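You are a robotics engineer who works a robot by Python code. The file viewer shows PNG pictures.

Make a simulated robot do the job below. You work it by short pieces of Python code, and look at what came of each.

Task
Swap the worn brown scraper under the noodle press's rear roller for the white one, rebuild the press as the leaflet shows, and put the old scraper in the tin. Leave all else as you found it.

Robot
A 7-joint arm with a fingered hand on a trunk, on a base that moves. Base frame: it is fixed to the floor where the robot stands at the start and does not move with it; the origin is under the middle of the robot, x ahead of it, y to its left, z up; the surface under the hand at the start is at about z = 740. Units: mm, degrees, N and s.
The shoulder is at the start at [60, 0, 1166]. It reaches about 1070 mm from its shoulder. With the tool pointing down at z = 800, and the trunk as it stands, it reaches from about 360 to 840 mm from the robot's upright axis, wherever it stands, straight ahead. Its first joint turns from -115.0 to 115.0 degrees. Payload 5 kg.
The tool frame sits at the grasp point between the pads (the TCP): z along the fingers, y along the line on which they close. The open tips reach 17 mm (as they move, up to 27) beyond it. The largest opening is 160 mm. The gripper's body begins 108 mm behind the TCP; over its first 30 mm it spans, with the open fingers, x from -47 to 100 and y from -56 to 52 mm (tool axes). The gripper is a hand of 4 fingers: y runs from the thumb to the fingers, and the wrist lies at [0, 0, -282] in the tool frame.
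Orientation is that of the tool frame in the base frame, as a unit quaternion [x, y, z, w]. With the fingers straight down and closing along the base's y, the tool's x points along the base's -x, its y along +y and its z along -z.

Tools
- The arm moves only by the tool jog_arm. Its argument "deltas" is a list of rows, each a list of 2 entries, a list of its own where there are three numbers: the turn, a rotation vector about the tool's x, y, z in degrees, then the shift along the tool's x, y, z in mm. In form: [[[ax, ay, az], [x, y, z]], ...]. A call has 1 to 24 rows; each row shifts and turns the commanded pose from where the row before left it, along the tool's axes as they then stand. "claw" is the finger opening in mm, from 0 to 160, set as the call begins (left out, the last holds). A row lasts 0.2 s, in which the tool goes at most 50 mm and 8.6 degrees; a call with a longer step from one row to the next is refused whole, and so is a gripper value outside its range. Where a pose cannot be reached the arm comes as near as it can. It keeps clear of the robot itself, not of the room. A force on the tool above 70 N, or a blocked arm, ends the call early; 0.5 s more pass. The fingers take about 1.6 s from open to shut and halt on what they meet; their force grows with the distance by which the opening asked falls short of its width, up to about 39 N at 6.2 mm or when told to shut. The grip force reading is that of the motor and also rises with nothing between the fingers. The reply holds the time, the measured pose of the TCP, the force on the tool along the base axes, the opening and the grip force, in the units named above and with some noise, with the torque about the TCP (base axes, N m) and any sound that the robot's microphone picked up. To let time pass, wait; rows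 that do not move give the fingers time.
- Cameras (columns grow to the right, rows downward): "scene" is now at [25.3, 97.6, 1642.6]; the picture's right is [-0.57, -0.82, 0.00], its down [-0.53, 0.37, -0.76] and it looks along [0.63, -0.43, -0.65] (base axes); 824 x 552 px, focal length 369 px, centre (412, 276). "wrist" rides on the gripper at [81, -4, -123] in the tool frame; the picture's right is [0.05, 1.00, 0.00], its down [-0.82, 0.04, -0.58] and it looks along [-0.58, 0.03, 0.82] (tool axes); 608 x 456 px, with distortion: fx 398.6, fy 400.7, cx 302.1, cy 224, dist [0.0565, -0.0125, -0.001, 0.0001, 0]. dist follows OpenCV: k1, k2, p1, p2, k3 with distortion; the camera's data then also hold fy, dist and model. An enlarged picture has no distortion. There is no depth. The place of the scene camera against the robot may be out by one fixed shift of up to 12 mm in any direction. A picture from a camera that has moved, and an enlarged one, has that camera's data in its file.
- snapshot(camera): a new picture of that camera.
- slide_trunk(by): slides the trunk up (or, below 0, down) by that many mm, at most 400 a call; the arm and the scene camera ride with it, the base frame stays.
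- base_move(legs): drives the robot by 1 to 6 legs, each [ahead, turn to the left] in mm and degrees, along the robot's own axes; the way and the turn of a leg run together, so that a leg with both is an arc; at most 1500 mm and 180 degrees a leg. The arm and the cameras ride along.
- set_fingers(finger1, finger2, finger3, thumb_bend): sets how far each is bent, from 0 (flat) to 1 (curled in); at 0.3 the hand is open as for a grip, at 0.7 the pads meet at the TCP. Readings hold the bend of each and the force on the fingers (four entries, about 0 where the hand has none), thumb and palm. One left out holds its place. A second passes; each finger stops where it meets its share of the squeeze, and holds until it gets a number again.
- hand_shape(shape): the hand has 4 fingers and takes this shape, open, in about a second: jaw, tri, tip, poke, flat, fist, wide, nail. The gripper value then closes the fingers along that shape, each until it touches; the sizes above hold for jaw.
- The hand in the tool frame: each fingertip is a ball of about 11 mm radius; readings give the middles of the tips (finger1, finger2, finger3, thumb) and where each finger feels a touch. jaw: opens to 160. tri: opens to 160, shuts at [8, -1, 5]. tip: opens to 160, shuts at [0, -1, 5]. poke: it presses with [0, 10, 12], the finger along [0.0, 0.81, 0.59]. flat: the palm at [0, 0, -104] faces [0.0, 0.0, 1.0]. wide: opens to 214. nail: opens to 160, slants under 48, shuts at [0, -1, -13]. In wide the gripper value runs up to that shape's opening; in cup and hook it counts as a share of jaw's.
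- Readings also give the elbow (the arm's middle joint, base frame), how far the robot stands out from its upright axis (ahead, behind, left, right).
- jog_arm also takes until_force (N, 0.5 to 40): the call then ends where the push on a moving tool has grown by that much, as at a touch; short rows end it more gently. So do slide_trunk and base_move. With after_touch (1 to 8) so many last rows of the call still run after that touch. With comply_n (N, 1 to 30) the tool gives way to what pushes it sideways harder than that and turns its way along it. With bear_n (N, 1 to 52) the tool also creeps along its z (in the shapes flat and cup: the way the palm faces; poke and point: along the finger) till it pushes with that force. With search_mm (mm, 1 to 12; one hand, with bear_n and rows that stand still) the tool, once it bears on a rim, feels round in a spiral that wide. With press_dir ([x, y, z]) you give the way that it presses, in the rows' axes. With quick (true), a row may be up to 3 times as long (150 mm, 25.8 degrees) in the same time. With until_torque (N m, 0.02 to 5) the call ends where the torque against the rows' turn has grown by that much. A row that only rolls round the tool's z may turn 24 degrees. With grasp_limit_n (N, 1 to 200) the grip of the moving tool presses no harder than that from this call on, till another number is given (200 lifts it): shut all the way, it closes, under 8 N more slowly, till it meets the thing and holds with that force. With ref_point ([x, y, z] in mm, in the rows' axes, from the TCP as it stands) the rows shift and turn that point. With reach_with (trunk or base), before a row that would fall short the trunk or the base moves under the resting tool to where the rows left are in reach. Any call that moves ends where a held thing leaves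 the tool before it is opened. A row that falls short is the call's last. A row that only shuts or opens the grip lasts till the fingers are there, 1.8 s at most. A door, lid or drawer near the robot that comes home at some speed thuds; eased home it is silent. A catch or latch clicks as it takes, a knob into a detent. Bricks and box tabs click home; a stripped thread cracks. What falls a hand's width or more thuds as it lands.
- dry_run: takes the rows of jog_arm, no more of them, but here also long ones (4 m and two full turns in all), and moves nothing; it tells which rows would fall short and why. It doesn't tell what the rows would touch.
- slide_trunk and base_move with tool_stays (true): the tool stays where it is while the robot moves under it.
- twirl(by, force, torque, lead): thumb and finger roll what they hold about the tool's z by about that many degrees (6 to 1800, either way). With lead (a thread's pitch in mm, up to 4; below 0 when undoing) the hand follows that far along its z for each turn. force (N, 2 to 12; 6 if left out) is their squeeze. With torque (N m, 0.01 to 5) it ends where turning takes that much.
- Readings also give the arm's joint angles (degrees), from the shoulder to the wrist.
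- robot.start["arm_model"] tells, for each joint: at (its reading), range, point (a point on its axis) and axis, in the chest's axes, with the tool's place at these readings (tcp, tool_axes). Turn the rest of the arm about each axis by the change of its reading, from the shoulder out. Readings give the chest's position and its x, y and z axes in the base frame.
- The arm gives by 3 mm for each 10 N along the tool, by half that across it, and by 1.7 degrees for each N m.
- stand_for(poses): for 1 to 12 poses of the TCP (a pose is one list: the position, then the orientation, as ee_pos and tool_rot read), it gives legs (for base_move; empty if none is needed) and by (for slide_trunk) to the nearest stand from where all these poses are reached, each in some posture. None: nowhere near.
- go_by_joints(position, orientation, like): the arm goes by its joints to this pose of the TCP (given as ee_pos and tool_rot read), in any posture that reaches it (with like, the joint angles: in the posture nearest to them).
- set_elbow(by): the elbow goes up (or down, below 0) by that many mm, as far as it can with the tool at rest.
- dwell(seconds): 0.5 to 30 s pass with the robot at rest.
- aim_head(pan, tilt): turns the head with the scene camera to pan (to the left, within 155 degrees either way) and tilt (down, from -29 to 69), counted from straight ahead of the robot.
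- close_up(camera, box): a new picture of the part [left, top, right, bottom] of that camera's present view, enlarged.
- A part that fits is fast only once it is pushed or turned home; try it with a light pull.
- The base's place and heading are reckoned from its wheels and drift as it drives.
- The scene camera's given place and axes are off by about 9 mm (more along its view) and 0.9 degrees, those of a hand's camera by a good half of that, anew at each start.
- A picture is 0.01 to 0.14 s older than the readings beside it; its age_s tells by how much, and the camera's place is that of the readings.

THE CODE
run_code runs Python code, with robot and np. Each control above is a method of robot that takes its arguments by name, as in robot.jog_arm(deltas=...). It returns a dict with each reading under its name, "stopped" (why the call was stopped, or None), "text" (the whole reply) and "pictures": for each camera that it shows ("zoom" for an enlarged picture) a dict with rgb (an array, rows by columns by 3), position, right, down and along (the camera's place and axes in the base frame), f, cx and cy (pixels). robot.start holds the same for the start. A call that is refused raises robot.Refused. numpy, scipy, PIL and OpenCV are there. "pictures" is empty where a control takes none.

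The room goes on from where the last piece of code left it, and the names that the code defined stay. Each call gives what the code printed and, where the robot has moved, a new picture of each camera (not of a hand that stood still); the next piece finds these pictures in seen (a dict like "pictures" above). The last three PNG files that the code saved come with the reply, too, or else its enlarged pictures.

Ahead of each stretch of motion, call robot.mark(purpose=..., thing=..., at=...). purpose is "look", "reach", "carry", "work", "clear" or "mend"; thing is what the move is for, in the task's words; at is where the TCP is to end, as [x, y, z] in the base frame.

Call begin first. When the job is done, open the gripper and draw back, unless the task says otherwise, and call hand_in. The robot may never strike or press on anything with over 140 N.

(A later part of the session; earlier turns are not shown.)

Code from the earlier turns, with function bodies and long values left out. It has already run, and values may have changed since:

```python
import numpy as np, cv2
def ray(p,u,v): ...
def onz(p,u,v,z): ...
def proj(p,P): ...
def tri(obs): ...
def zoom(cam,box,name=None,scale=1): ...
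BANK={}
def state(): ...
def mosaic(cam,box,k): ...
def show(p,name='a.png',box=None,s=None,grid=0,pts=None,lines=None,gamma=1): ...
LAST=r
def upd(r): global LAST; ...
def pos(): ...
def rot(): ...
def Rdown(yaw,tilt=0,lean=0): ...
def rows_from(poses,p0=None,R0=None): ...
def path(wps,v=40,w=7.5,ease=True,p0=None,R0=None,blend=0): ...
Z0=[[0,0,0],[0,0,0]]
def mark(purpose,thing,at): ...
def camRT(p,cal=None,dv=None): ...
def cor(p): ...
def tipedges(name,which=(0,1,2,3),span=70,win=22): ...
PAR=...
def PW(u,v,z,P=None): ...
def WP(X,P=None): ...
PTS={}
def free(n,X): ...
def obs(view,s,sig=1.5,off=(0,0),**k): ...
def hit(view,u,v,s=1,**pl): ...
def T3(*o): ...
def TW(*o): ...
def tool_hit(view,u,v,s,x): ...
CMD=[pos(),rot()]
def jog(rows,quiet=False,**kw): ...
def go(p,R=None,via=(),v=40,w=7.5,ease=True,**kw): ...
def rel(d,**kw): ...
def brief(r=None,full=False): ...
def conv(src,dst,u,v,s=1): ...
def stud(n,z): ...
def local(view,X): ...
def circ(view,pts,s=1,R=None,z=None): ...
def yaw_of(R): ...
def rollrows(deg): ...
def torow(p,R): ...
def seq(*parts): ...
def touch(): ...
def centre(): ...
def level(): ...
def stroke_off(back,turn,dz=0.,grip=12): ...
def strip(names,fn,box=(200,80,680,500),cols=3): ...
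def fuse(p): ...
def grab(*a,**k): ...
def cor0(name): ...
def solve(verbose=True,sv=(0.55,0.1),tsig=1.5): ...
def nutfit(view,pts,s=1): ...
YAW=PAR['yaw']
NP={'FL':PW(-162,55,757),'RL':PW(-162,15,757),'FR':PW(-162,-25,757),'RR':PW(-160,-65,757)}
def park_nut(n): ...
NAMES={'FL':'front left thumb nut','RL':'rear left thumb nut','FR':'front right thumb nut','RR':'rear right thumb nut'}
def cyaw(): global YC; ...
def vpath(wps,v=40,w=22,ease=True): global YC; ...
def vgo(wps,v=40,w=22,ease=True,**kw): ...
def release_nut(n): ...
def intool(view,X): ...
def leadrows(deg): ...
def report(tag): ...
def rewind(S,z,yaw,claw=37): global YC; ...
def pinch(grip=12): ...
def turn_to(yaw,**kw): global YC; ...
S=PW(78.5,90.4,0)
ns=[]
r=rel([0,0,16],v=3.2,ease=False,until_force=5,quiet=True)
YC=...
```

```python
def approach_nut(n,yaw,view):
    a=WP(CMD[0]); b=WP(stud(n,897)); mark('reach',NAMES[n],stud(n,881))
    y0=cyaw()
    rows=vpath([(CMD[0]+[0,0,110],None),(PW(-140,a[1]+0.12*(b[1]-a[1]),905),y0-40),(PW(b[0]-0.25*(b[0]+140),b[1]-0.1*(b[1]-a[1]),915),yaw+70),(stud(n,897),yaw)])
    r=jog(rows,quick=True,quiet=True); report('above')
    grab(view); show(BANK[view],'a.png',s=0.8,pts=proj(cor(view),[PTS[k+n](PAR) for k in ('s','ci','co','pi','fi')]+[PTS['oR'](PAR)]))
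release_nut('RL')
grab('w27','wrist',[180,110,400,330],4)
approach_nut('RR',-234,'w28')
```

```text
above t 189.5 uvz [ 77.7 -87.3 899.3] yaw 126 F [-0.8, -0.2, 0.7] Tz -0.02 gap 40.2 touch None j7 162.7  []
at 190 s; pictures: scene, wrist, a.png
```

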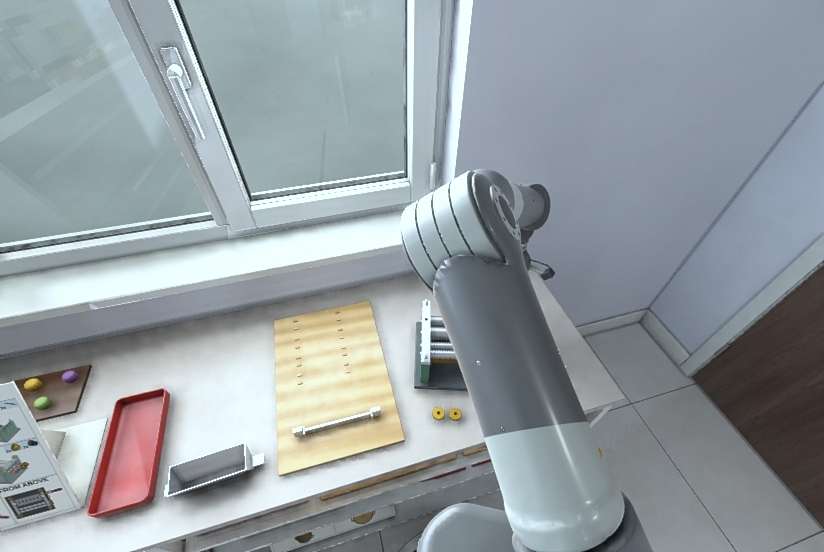

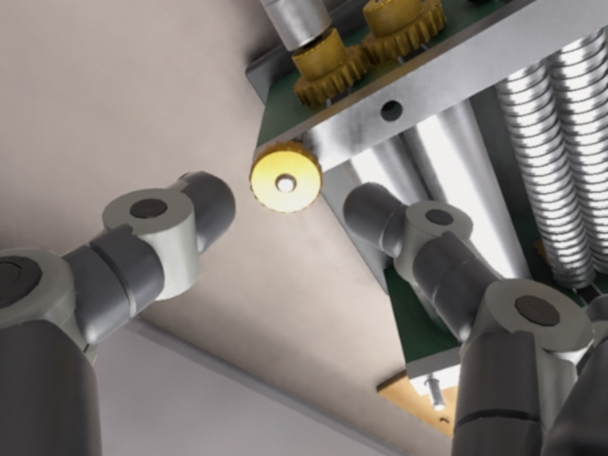

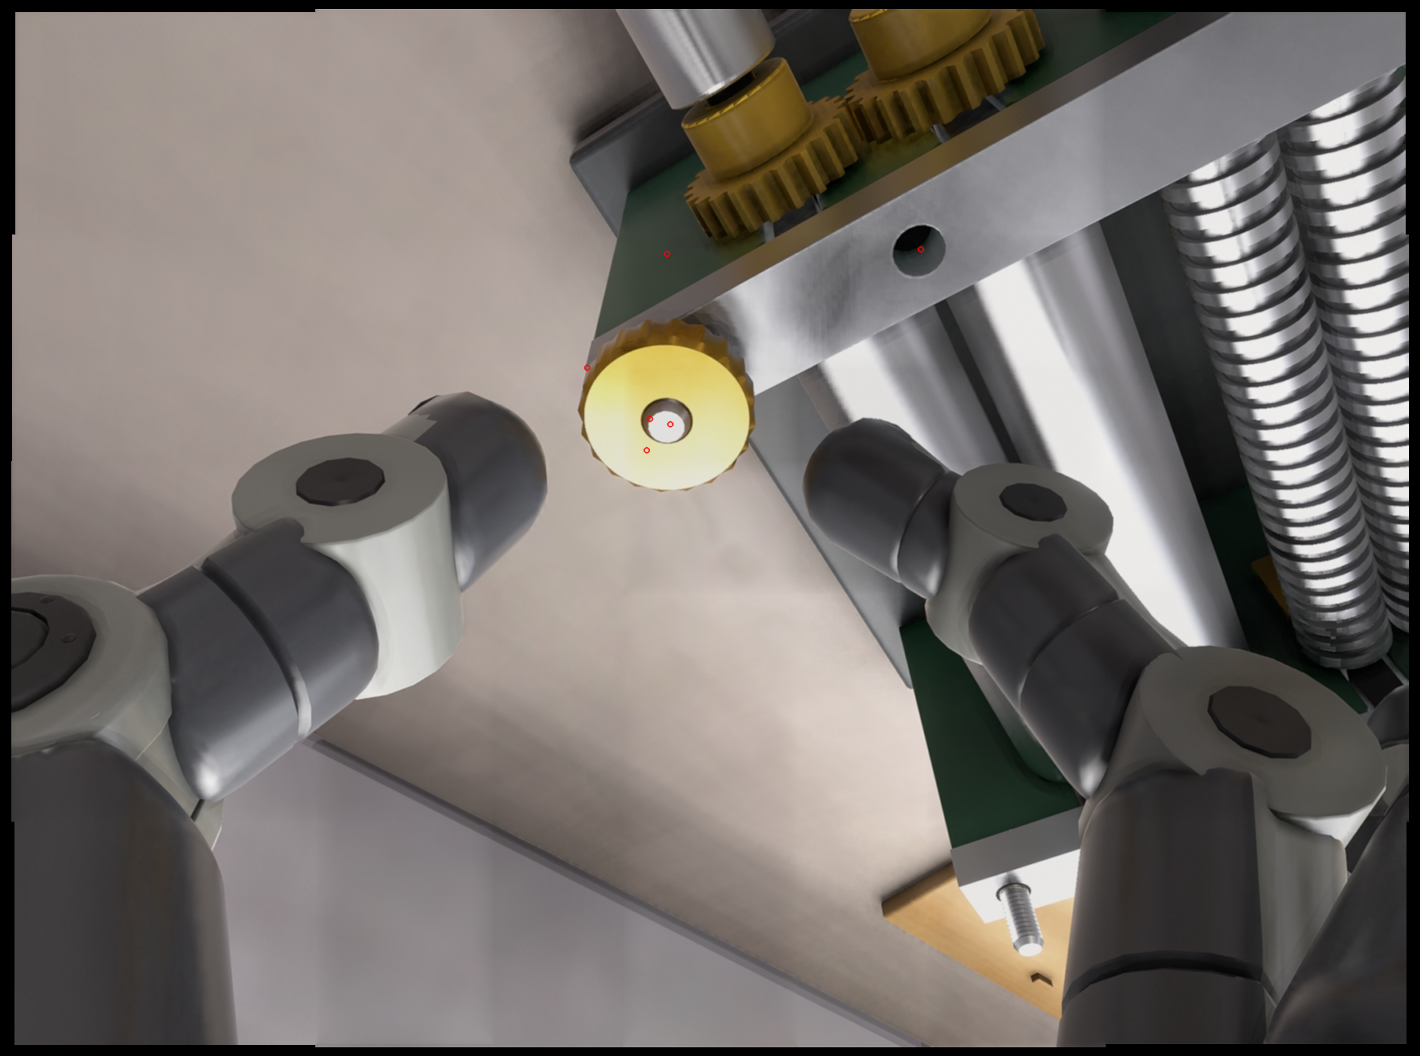

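```python
obs('w28',.8,sRR=(666,427),oR=(919,250),sRL=(1029,950),ciRL=(959,886),piRL=(951,849),coRL=(985,922),poRR=(593,339),foRR=(631,190))
solve(False)
def undo(n,view,ya,yb):
    global S
    St=intool(view,local(view,PTS['s'+n](PAR))); print('stud in tool',St)
    dz=St[2]-(881.8-PAR['zs'])
    S=(CMD[0]+CMD[1].apply(St)+local(view,PTS['s'+n](PAR))+PTS['s'+n](PAR))/3
    r=jog([[level().tolist(),[St[0]/2,St[1]/2,dz/2]],[[0,0,0],[St[0]/2,St[1]/2,dz/2]]],claw=36,quiet=True); report('down')
    mark('work',NAMES[n],stud(n,886)); ns=[]
    for i in range(4):
        if i: rewind(S,881.5+1.1*i,ya)
        pinch(20 if i==0 else 12); report('grip')
        turn_to(yb); report('turned')
        grab('n%d'%i,'wrist',[220,150,372,264],4); ns.append('n%d'%i)
        if LAST['stopped'] or LAST['finger_gap']<20 or np.linalg.norm(LAST['contact_force'])>10: break
    strip(ns,'a.png',box=(40,0,520,420),cols=2)
undo('RR','w28',-238,143)
```

```text
cost 48.9 CAL {'wrist': array([ 5.45, -1.41,  2.8 ,  0.2 , -0.15, -0.23]), 'scene': array([-3.93,  0.46, 11.64,  0.52,  0.5 ,  0.15])} sd [0.37 0.35 0.58 0.08 0.1  0.1 ]
{'x0': 712.1, 'y0': -222.4, 'yaw': -20.9, 'su': 78.1, 'sv': 90.2, 'zs': 878.9, 'hu0': 1.2, 'hu1': 59.1, 'hv': 73.6, 'hv0': -0.2, 'zh': 908.4, 'zb': 756.9, 'zt': 740.2, 'tcx': 1027.1, 'tcy': -606.8, 'tnx': 468.9, 'tny': -573.8, 'zc': 862.9, 'uh': 30.0, 'cu': 90.0, 'cv': 9.9, 'zp': 850.8, 'rt': 12.2, 'rf': 10.4}
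stud in tool [ 1.83 -1.51 19.69]
down t 190.4 uvz [ 80.4 -90.2 881.1] yaw 126 F [-1.1, -0.3, 0.2] Tz 0.03 gap 35.2 touch [None, [5.2, 25.2, 17.3], None, None] j7 162.1  []
grip t 191.8 uvz [ 80.4 -90.  880.9] yaw 126 F [0.2, 0.8, 0.1] Tz 0.06 gap 24.4 touch [None, [-1.0, 15.0, 6.2], None, [2.2, -14.2, 4.2]] j7 162.0  []
turned t 195.6 uvz [ 78.8 -89.2 882.2] yaw 143 F [0.5, 1.1, -0.2] Tz -0.04 gap 23.9 touch [None, [-0.9, 13.8, 5.9], None, [0.8, -14.3, 4.3]] j7 -157.8  []
grip t 200.8 uvz [ 76.  -91.6 883.9] yaw 122 F [-0.9, 0.7, -0.4] Tz -0.05 gap 26.9 touch [None, [0.0, 15.6, 6.4], None, [-1.9, -14.5, 4.1]] j7 165.3  []
turned t 204.6 uvz [ 78.1 -90.8 885.3] yaw 143 F [-1.4, -0.1, 0.0] Tz -0.03 gap 25.5 touch [None, [-0.1, 15.1, 5.9], None, [-2.0, -14.9, 5.2]] j7 -157.8  []
grip t 210.2 uvz [ 77.2 -91.  883.9] yaw 122 F [-0.2, 0.0, -0.5] Tz 0.05 gap 24.2 touch [None, [-0.8, 13.3, 5.9], None, [0.6, -13.6, 3.2]] j7 165.7  []
turned t 214.2 uvz [ 77.2 -90.2 884.8] yaw 143 F [0.1, 0.5, 0.0] Tz 0.0 gap 25.5 touch [None, [-0.8, 14.2, 6.0], None, [-0.7, -13.9, 3.1]] j7 -157.9  []
grip t 219.3 uvz [ 78.2 -91.6 884.2] yaw 122 F [-1.3, 0.8, 0.3] Tz 0.0 gap 26.3 touch [None, [0.1, 16.8, 5.9], None, [-0.7, -13.9, 4.1]] j7 166.8  []
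turned t 223.2 uvz [ 78.4 -90.8 885. ] yaw 144 F [-0.4, -0.1, 0.0] Tz 0.04 gap 26.3 touch [None, [-0.5, 15.9, 6.0], None, [-1.2, -13.8, 4.2]] j7 -158.3  []
at 223 s; pictures: scene, wrist, a.png
```

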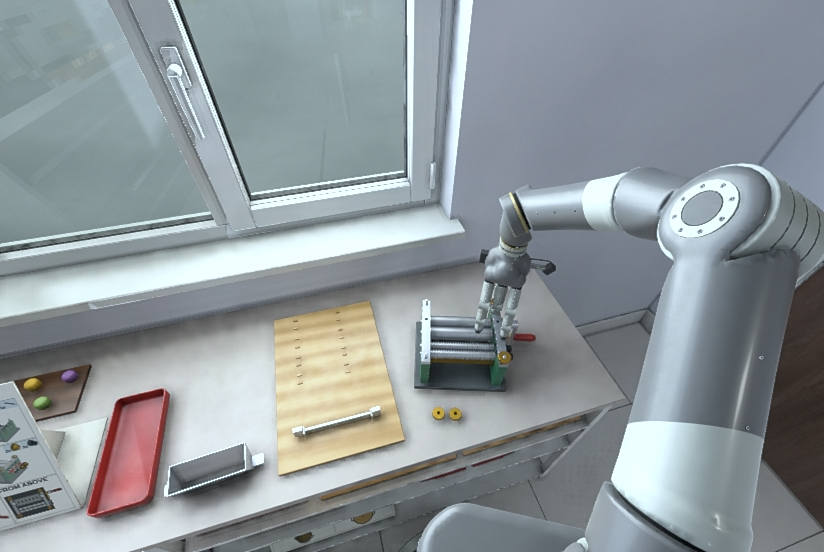

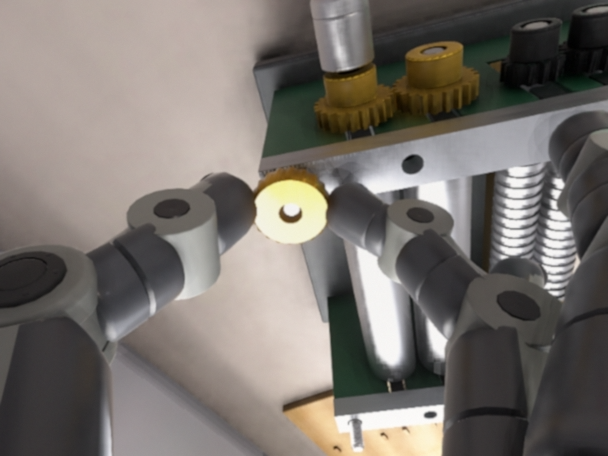

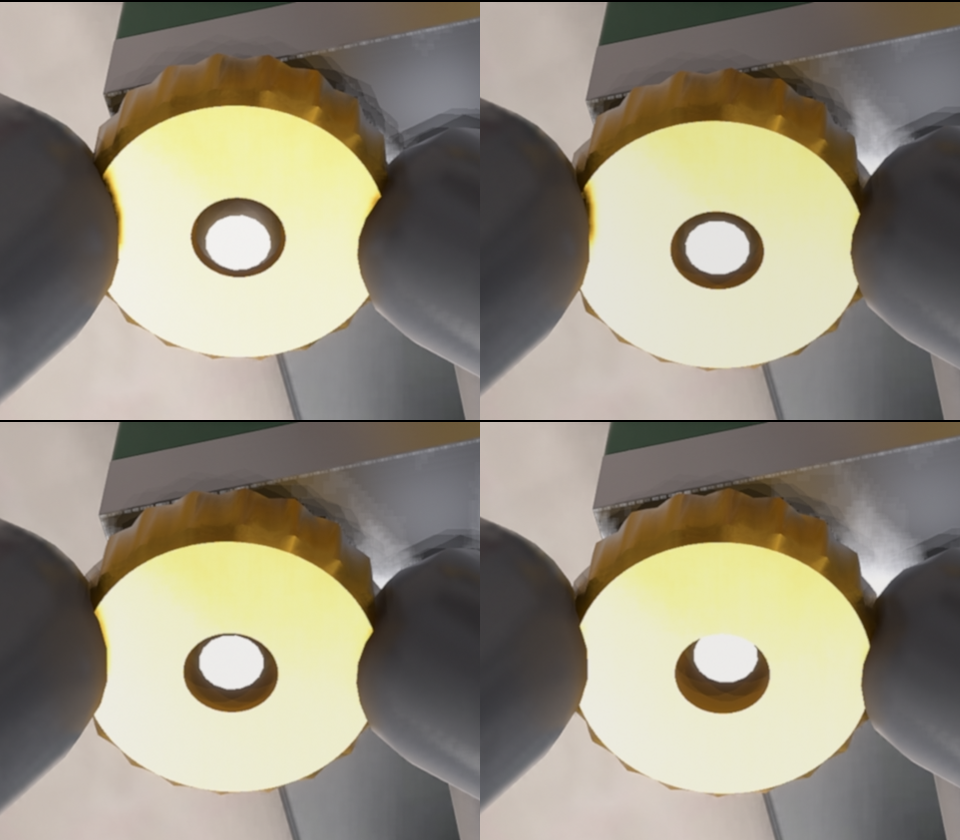

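```python
NP['RR']=PW(-163,-23,757); NP['FR']=PW(-166,-61,757)
mark('carry',NAMES['RR'],NP['RR'])
r=rel([0,0,17],v=3.4,ease=False,until_force=5,quiet=True); report('lift')
if not r['stopped'] and r['finger_gap']>20:
    r=park_nut('RR'); YC=159
    if r['stopped'] and pos()[2]<761:
        release_nut('RR'); grab('w29','wrist',[180,110,400,380],4); show(BANK['w29'],'b.png',s=0.7)
        approach_nut('FR',-234,'w30')
```

```text
lift t 224.6 uvz [ 78.  -90.4 901.9] yaw 143 F [-0.2, 0.6, -0.1] Tz -0.01 gap 26.3 touch [None, [-0.9, 16.1, 6.4], None, [-0.7, -13.4, 4.1]] j7 -159.2  []
t 228.5 pos [552.2, -186.0, 759.0] uvz [-162.4  -23.   759. ] yaw 158.90 z [0.0, 0.0, -1.0] F [-0.6, -0.2, 0.9] T [-0.03, -0.03, -0.02] gap 26.3 grip 12.0
    touch: [-, [-0.7, 15.0, 6.1], -, [-0.9, -16.1, 4.9]]
    stopped in row 4: the force on the tool changed by as much as was asked; the commanded pose now lies on the row's line, as far along as the tool got
above t 235.5 uvz [-78.3 -90.8 895.3] yaw 126 F [0.0, 0.3, -1.2] Tz 0.04 gap 39.4 touch None j7 162.2  []
at 235 s; pictures: scene, wrist, b.png, a.png
```

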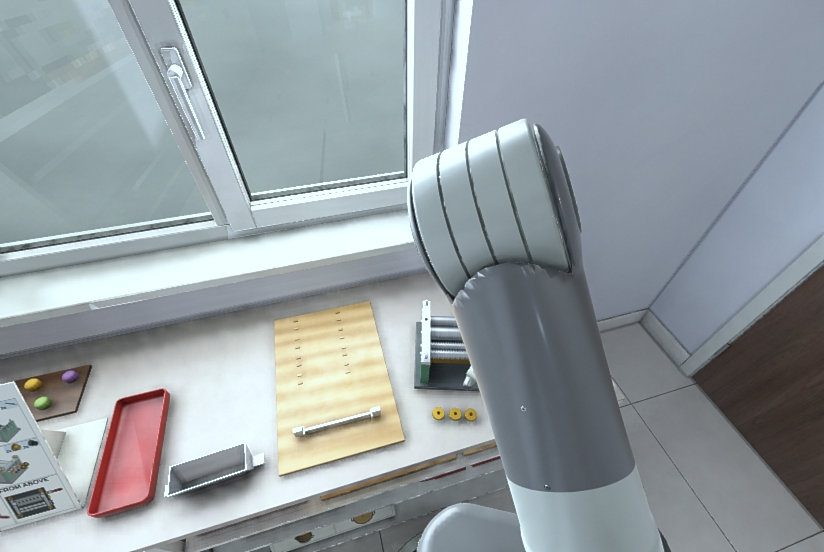

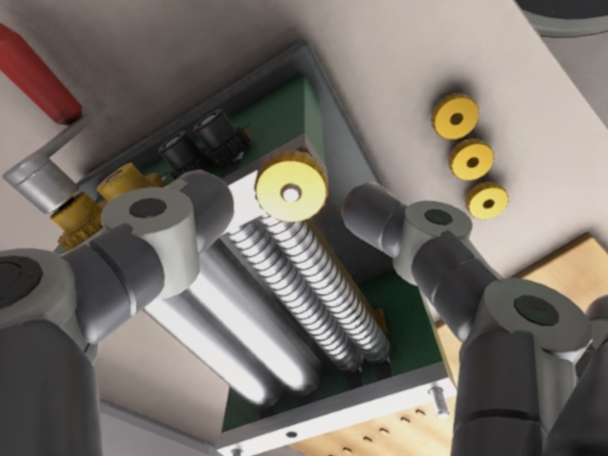

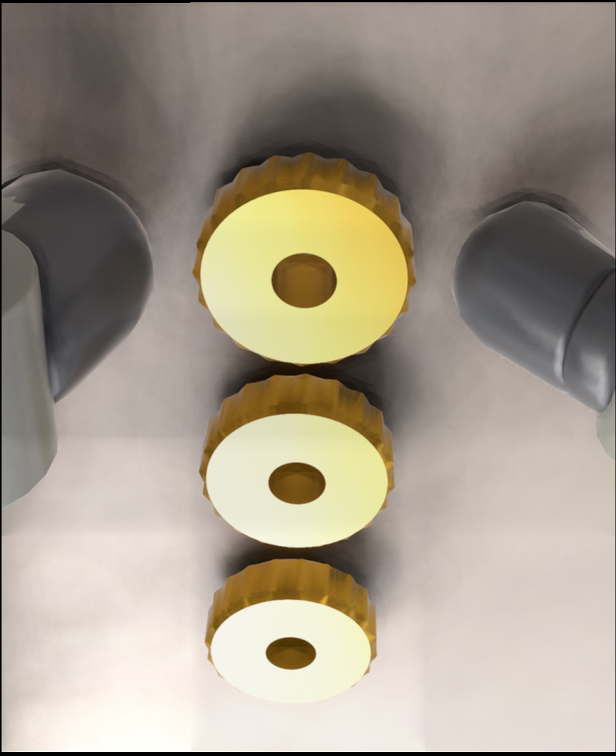

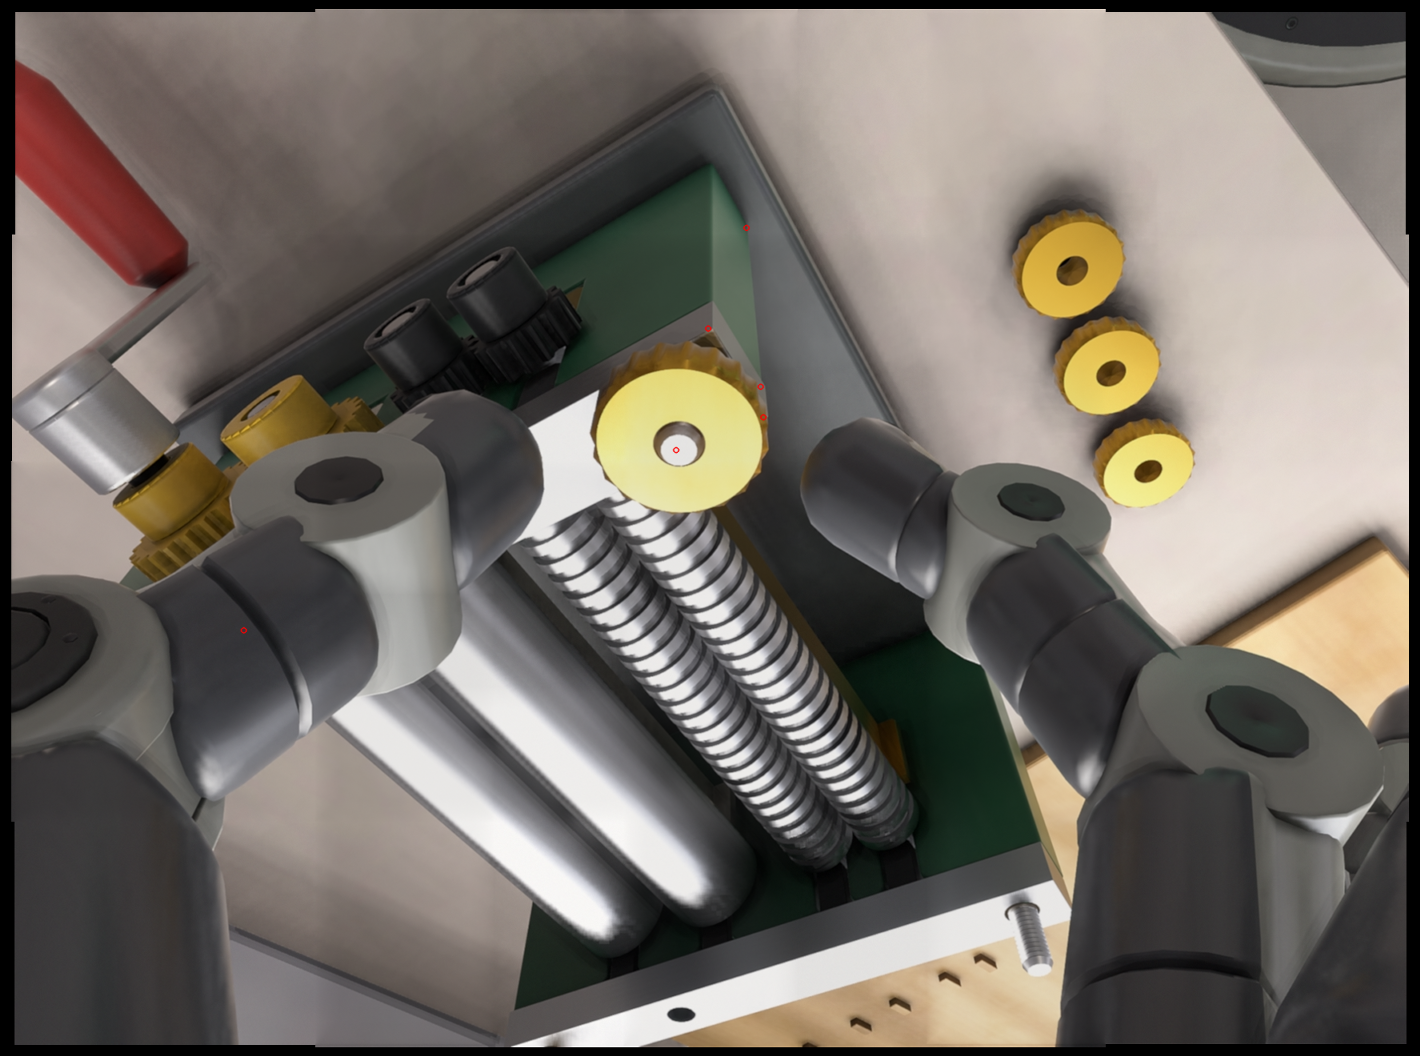

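```python
obs('w30',.8,sFR=(679,450),coFR=(711,331),poFR=(712,301),foFR=(712,163),sFL=(1039,969),oL=(681,1014),piFL=(1040,843),ciFL=(1052,879),piRL=(513,1010))
solve(False)
undo('FR','w30',-236,145)
```

```text
cost 52.3 CAL {'wrist': array([ 5.51, -1.47,  2.72,  0.18, -0.18, -0.22]), 'scene': array([-4.25,  0.79, 11.79,  0.54,  0.53,  0.17])} sd [0.35 0.34 0.57 0.07 0.1  0.1 ]
{'x0': 712.1, 'y0': -222.4, 'yaw': -20.9, 'su': 78.1, 'sv': 90.2, 'zs': 879.0, 'hu0': 1.2, 'hu1': 59.1, 'hv': 73.6, 'hv0': -0.2, 'zh': 908.5, 'zb': 757.1, 'zt': 740.2, 'tcx': 1026.8, 'tcy': -607.0, 'tnx': 468.6, 'tny': -573.6, 'zc': 862.9, 'uh': 30.1, 'cu': 90.0, 'cv': 9.9, 'zp': 850.9, 'rt': 12.2, 'rf': 10.4}
stud in tool [-1.1   0.56 16.73]
down t 236.3 uvz [-77.5 -89.2 883.3] yaw 126 F [-0.1, -0.1, 0.7] Tz -0.01 gap 34.9 touch None j7 158.9  []
grip t 237.6 uvz [-77.5 -88.8 881.9] yaw 126 F [0.1, 0.4, 0.6] Tz 0.04 gap 23.8 touch [None, [-1.3, 13.9, 6.9], None, [0.9, -14.3, 4.7]] j7 158.8  []
turned t 241.6 uvz [-77.5 -89.2 884. ] yaw 145 F [0.4, -0.5, -0.1] Tz 0.0 gap 23.7 touch [None, [-0.4, 15.3, 6.2], None, [0.6, -13.4, 6.1]] j7 -145.2  []
grip t 247.1 uvz [-78.8 -90.  882.8] yaw 124 F [1.2, -0.5, 0.6] Tz 0.0 gap 24.7 touch [None, [1.4, 15.1, 6.2], None, [-1.2, -15.3, 4.1]] j7 159.4  []
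turned t 250.9 uvz [-78.  -90.  884.5] yaw 145 F [2.0, -2.0, -0.8] Tz -0.05 gap 24.0 touch [None, [1.8, 13.9, 5.9], None, [-1.2, -14.7, 4.1]] j7 -146.0  []
grip t 256.6 uvz [-77.8 -89.2 882.6] yaw 124 F [1.8, -1.1, 0.0] Tz 0.04 gap 22.6 touch [None, [-1.7, 14.9, 5.7], None, [1.2, -14.6, 3.4]] j7 160.0  []
turned t 260.6 uvz [-77.7 -90.2 884.7] yaw 146 F [2.2, 0.7, 1.1] Tz -0.04 gap 22.1 touch [None, [-1.4, 14.0, 5.8], None, [0.9, -13.7, 4.0]] j7 -146.4  []
grip t 265.9 uvz [-78.2 -88.7 883.8] yaw 124 F [1.5, -1.7, 0.5] Tz -0.02 gap 25.6 touch [None, [0.9, 14.2, 7.1], None, [-0.8, -16.4, 3.6]] j7 160.4  []
turned t 269.8 uvz [-78.5 -89.9 885. ] yaw 145 F [2.6, -1.0, 0.0] Tz -0.01 gap 24.9 touch [None, [1.7, 13.9, 5.4], None, [-2.1, -15.0, 4.5]] j7 -145.8  []
at 270 s; pictures: scene, wrist, a.png
```

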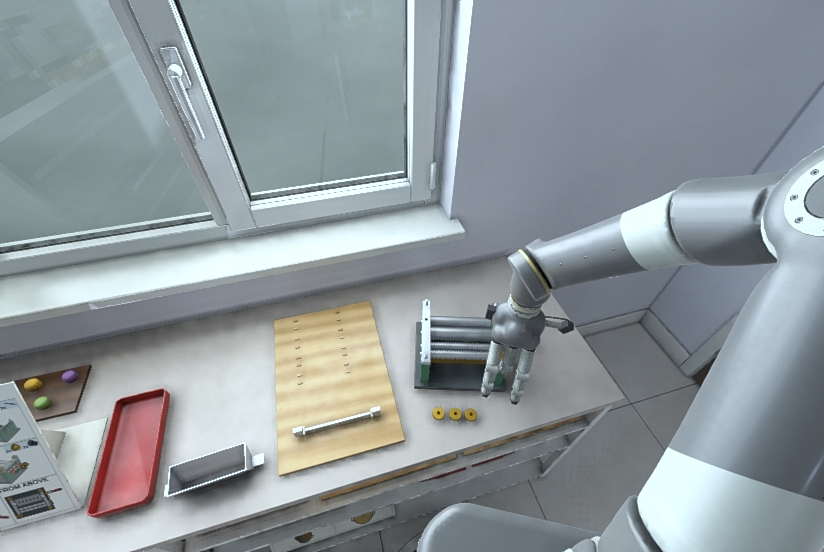

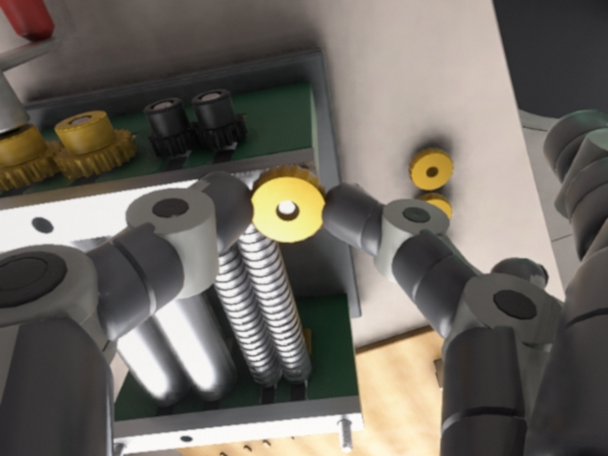

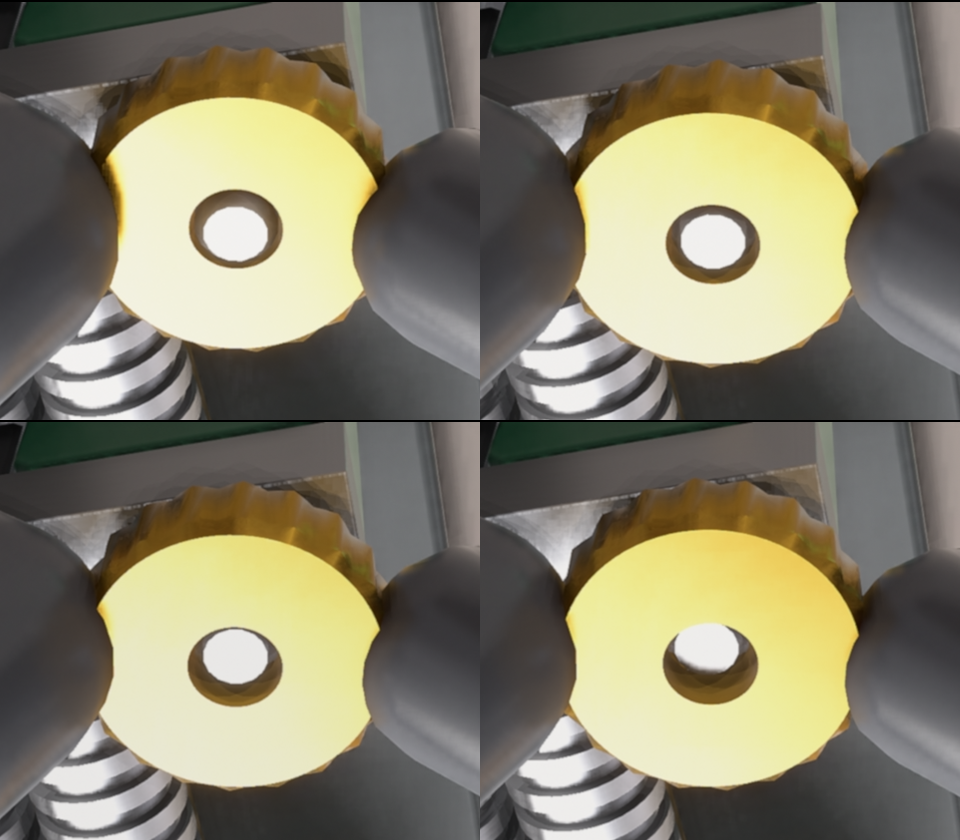

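```python
mark('carry',NAMES['FR'],NP['FR'])
r=rel([0,0,17],v=3.4,ease=False,until_force=5,quiet=True); report('lift')
if not r['stopped'] and r['finger_gap']>20:
    r=park_nut('FR'); YC=159
    if r['stopped'] and pos()[2]<761:
        release_nut('FR'); grab('w31','wrist',[180,110,400,420],4); show(BANK['w31'],'b.png',s=0.7)
        CR=PW(-3,-PAR['sv']+0.5,865.3)
        mark('reach','right cap bar',CR)
        vgo([(CMD[0]+[0,0,110],None),(PW(-140,-66,905),135),(PW(-30,-88,920),YAW+90)],quick=True,quiet=True)
        r=upd(robot.hand_shape(shape='jaw'))
        go(CR+[0,0,24],Rdown(YAW+90),v=12,claw=40); 
        grab('w32'); show(BANK['w32'],'a.png',s=0.8,pts=proj(cor('w32'),[PTS[k](PAR) for k in ('sFR','sRR','oR','ciRR','coRR','ciFR','coFR')]))
```

```text
lift t 271.3 uvz [-78.7 -89.5 902.1] yaw 145 F [-0.3, 0.9, -0.9] Tz 0.0 gap 24.5 touch [None, [2.1, 13.8, 5.4], None, [-2.5, -15.8, 4.7]] j7 -147.9  []
t 274.4 pos [534.9, -219.7, 758.7] uvz [-166.4  -60.8  758.7] yaw 158.91 z [-0.001, 0.004, -1.0] F [0.2, 0.7, 0.7] T [-0.03, -0.05, -0.02] gap 24.4 grip 11.7
    touch: [-, [1.6, 14.6, 6.3], -, [-1.1, -15.8, 4.7]]
    stopped in row 4: the force on the tool changed by as much as was asked; the commanded pose now lies on the row's line, as far along as the tool got
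t 280.8 pos [677.3, -303.7, 890.1] uvz [ -3.4 -88.4 890.1] yaw 69.13 z [-0.002, 0.0, -1.0] F [-0.7, -0.1, -0.4] T [0.04, -0.02, -0.02] gap 80.2 grip 0.1
at 282 s; pictures: scene, wrist, b.png, a.png
```

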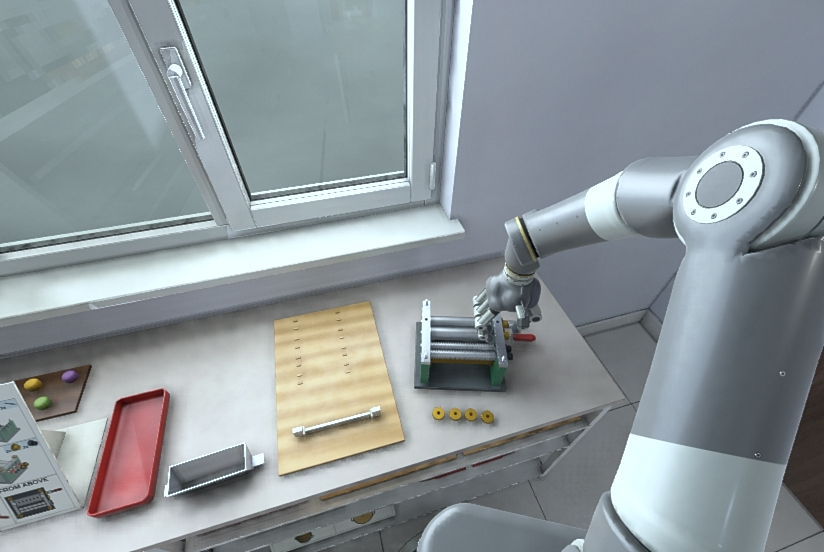

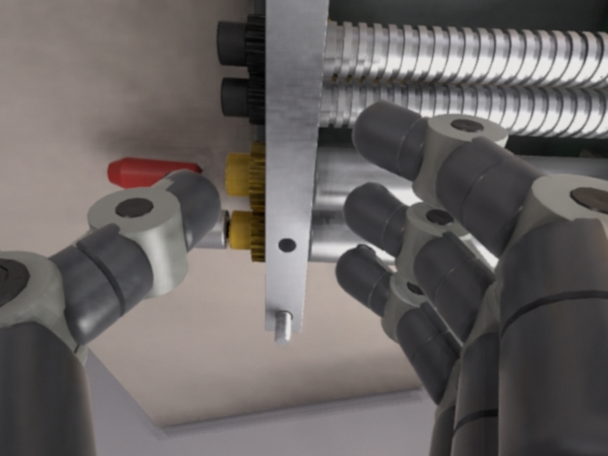

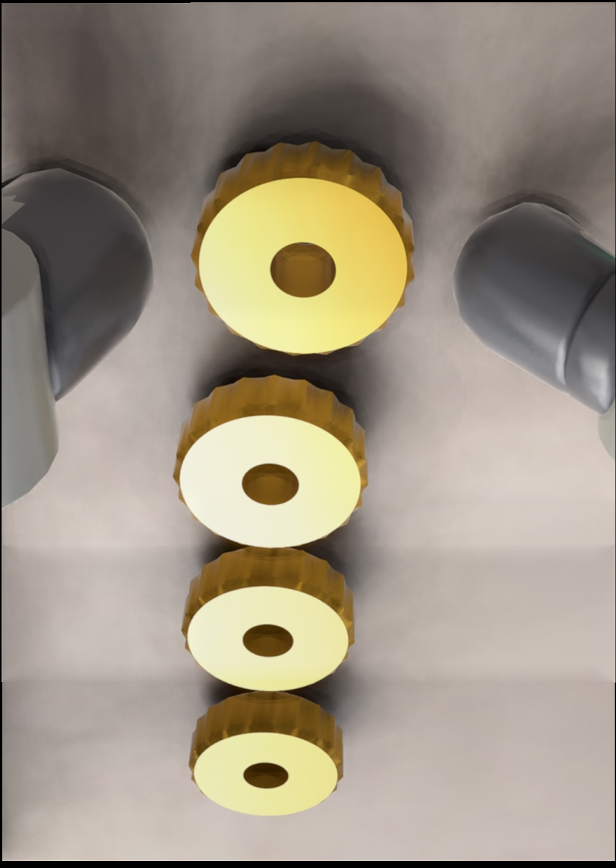

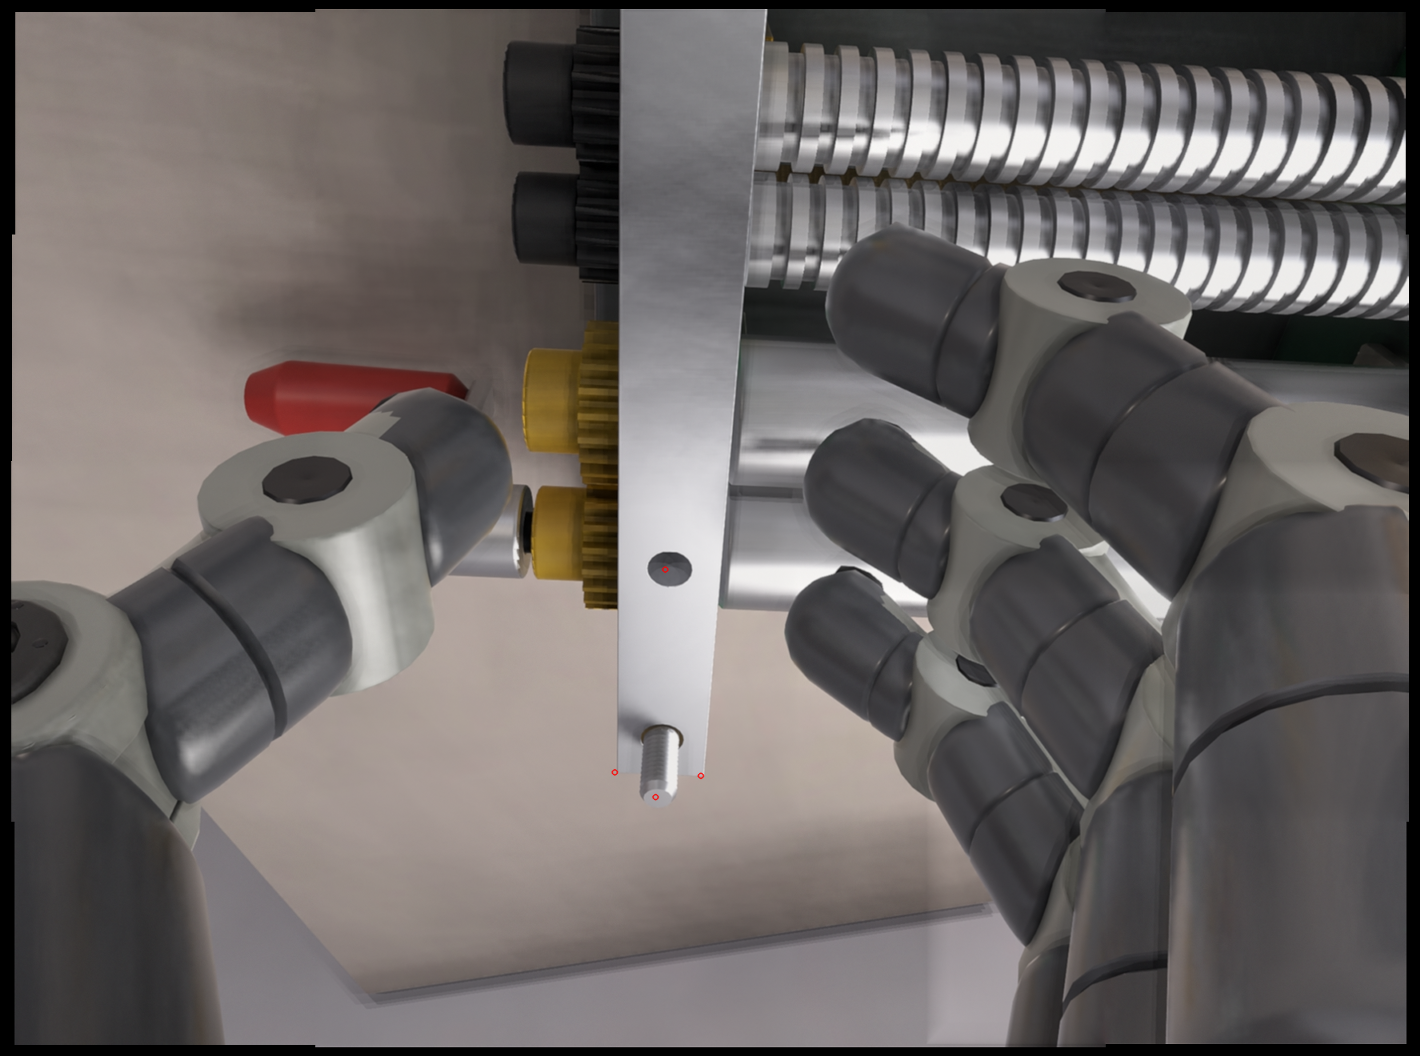

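```python
go(CR+Rdown(YAW+90).apply([0,0.3,0]),Rdown(YAW+90),v=10,claw=30,quiet=True); report('down')
r=pinch(15); brief(r,True)
grab('w33'); show(BANK['w33'],'a.png',s=0.7)
CAPG={'R':(CMD[0].copy(),CMD[1],pos())}
if 14<r['finger_gap']<22 and np.linalg.norm(r['contact_force'])<5:
    mark('carry','right cap bar',PW(-10,-285,768))
    r=rel([0,0,36],v=4.5,ease=False,until_force=7); print(r['finger forces'])
    grab('w34'); show(BANK['w34'],'b.png',s=0.7)
    grab('s34','scene',[450,290,560,380],6); show(BANK['s34'],'c.png',s=2)
```

```text
down t 282.8 uvz [ -4.7 -89.4 864.5] yaw 69 F [0.1, 0.3, 0.6] Tz -0.01 gap 30.9 touch None j7 -82.5  []
t 284.1 pos [675.9, -304.1, 864.7] uvz [ -4.6 -89.3 864.7] yaw 69.13 z [0.0, 0.0, -1.0] F [-0.2, -0.1, 0.7] T [0.02, 0.02, -0.01] gap 16.2 grip 15.0
    mean force: [0.02, 0.36, 0.2]
    bend: [0.67, 0.66, 0.67, 0.65]
    finger forces: [3.6, 2.1, 3.0, 0.1, 8.5, 0.0]
    fingertips: [[30.5, 17.6, 7.1], [-0.1, 18.1, 6.1], [-30.3, 17.0, 6.2], [-0.3, -21.9, 3.8]]
    touch: [[30.5, 8.5, 6.8], [0.3, 9.0, 5.1], [-30.1, 9.0, 6.2], [0.3, -10.2, 4.9]]
    joint angles: [11.7, 40.6, 24.3, 107.2, -37.4, 44.0, -82.5]
t 286.1 pos [675.5, -304.1, 902.8] uvz [ -5.  -89.4 902.8] yaw 69.13 z [-0.002, 0.002, -1.0] F [0.9, -0.9, -1.7] T [0.03, 0.0, 0.03] gap 16.8 grip 15.1
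    touch: [[29.7, 9.0, 6.1], [0.0, 8.1, 5.8], [-29.9, 9.6, 6.5], [-0.1, -11.5, 4.2]]
[5.0, 3.8, 4.7, 0.0, 13.7, 0.0]
at 286 s; pictures: scene, wrist, a.png, b.png, c.png
```

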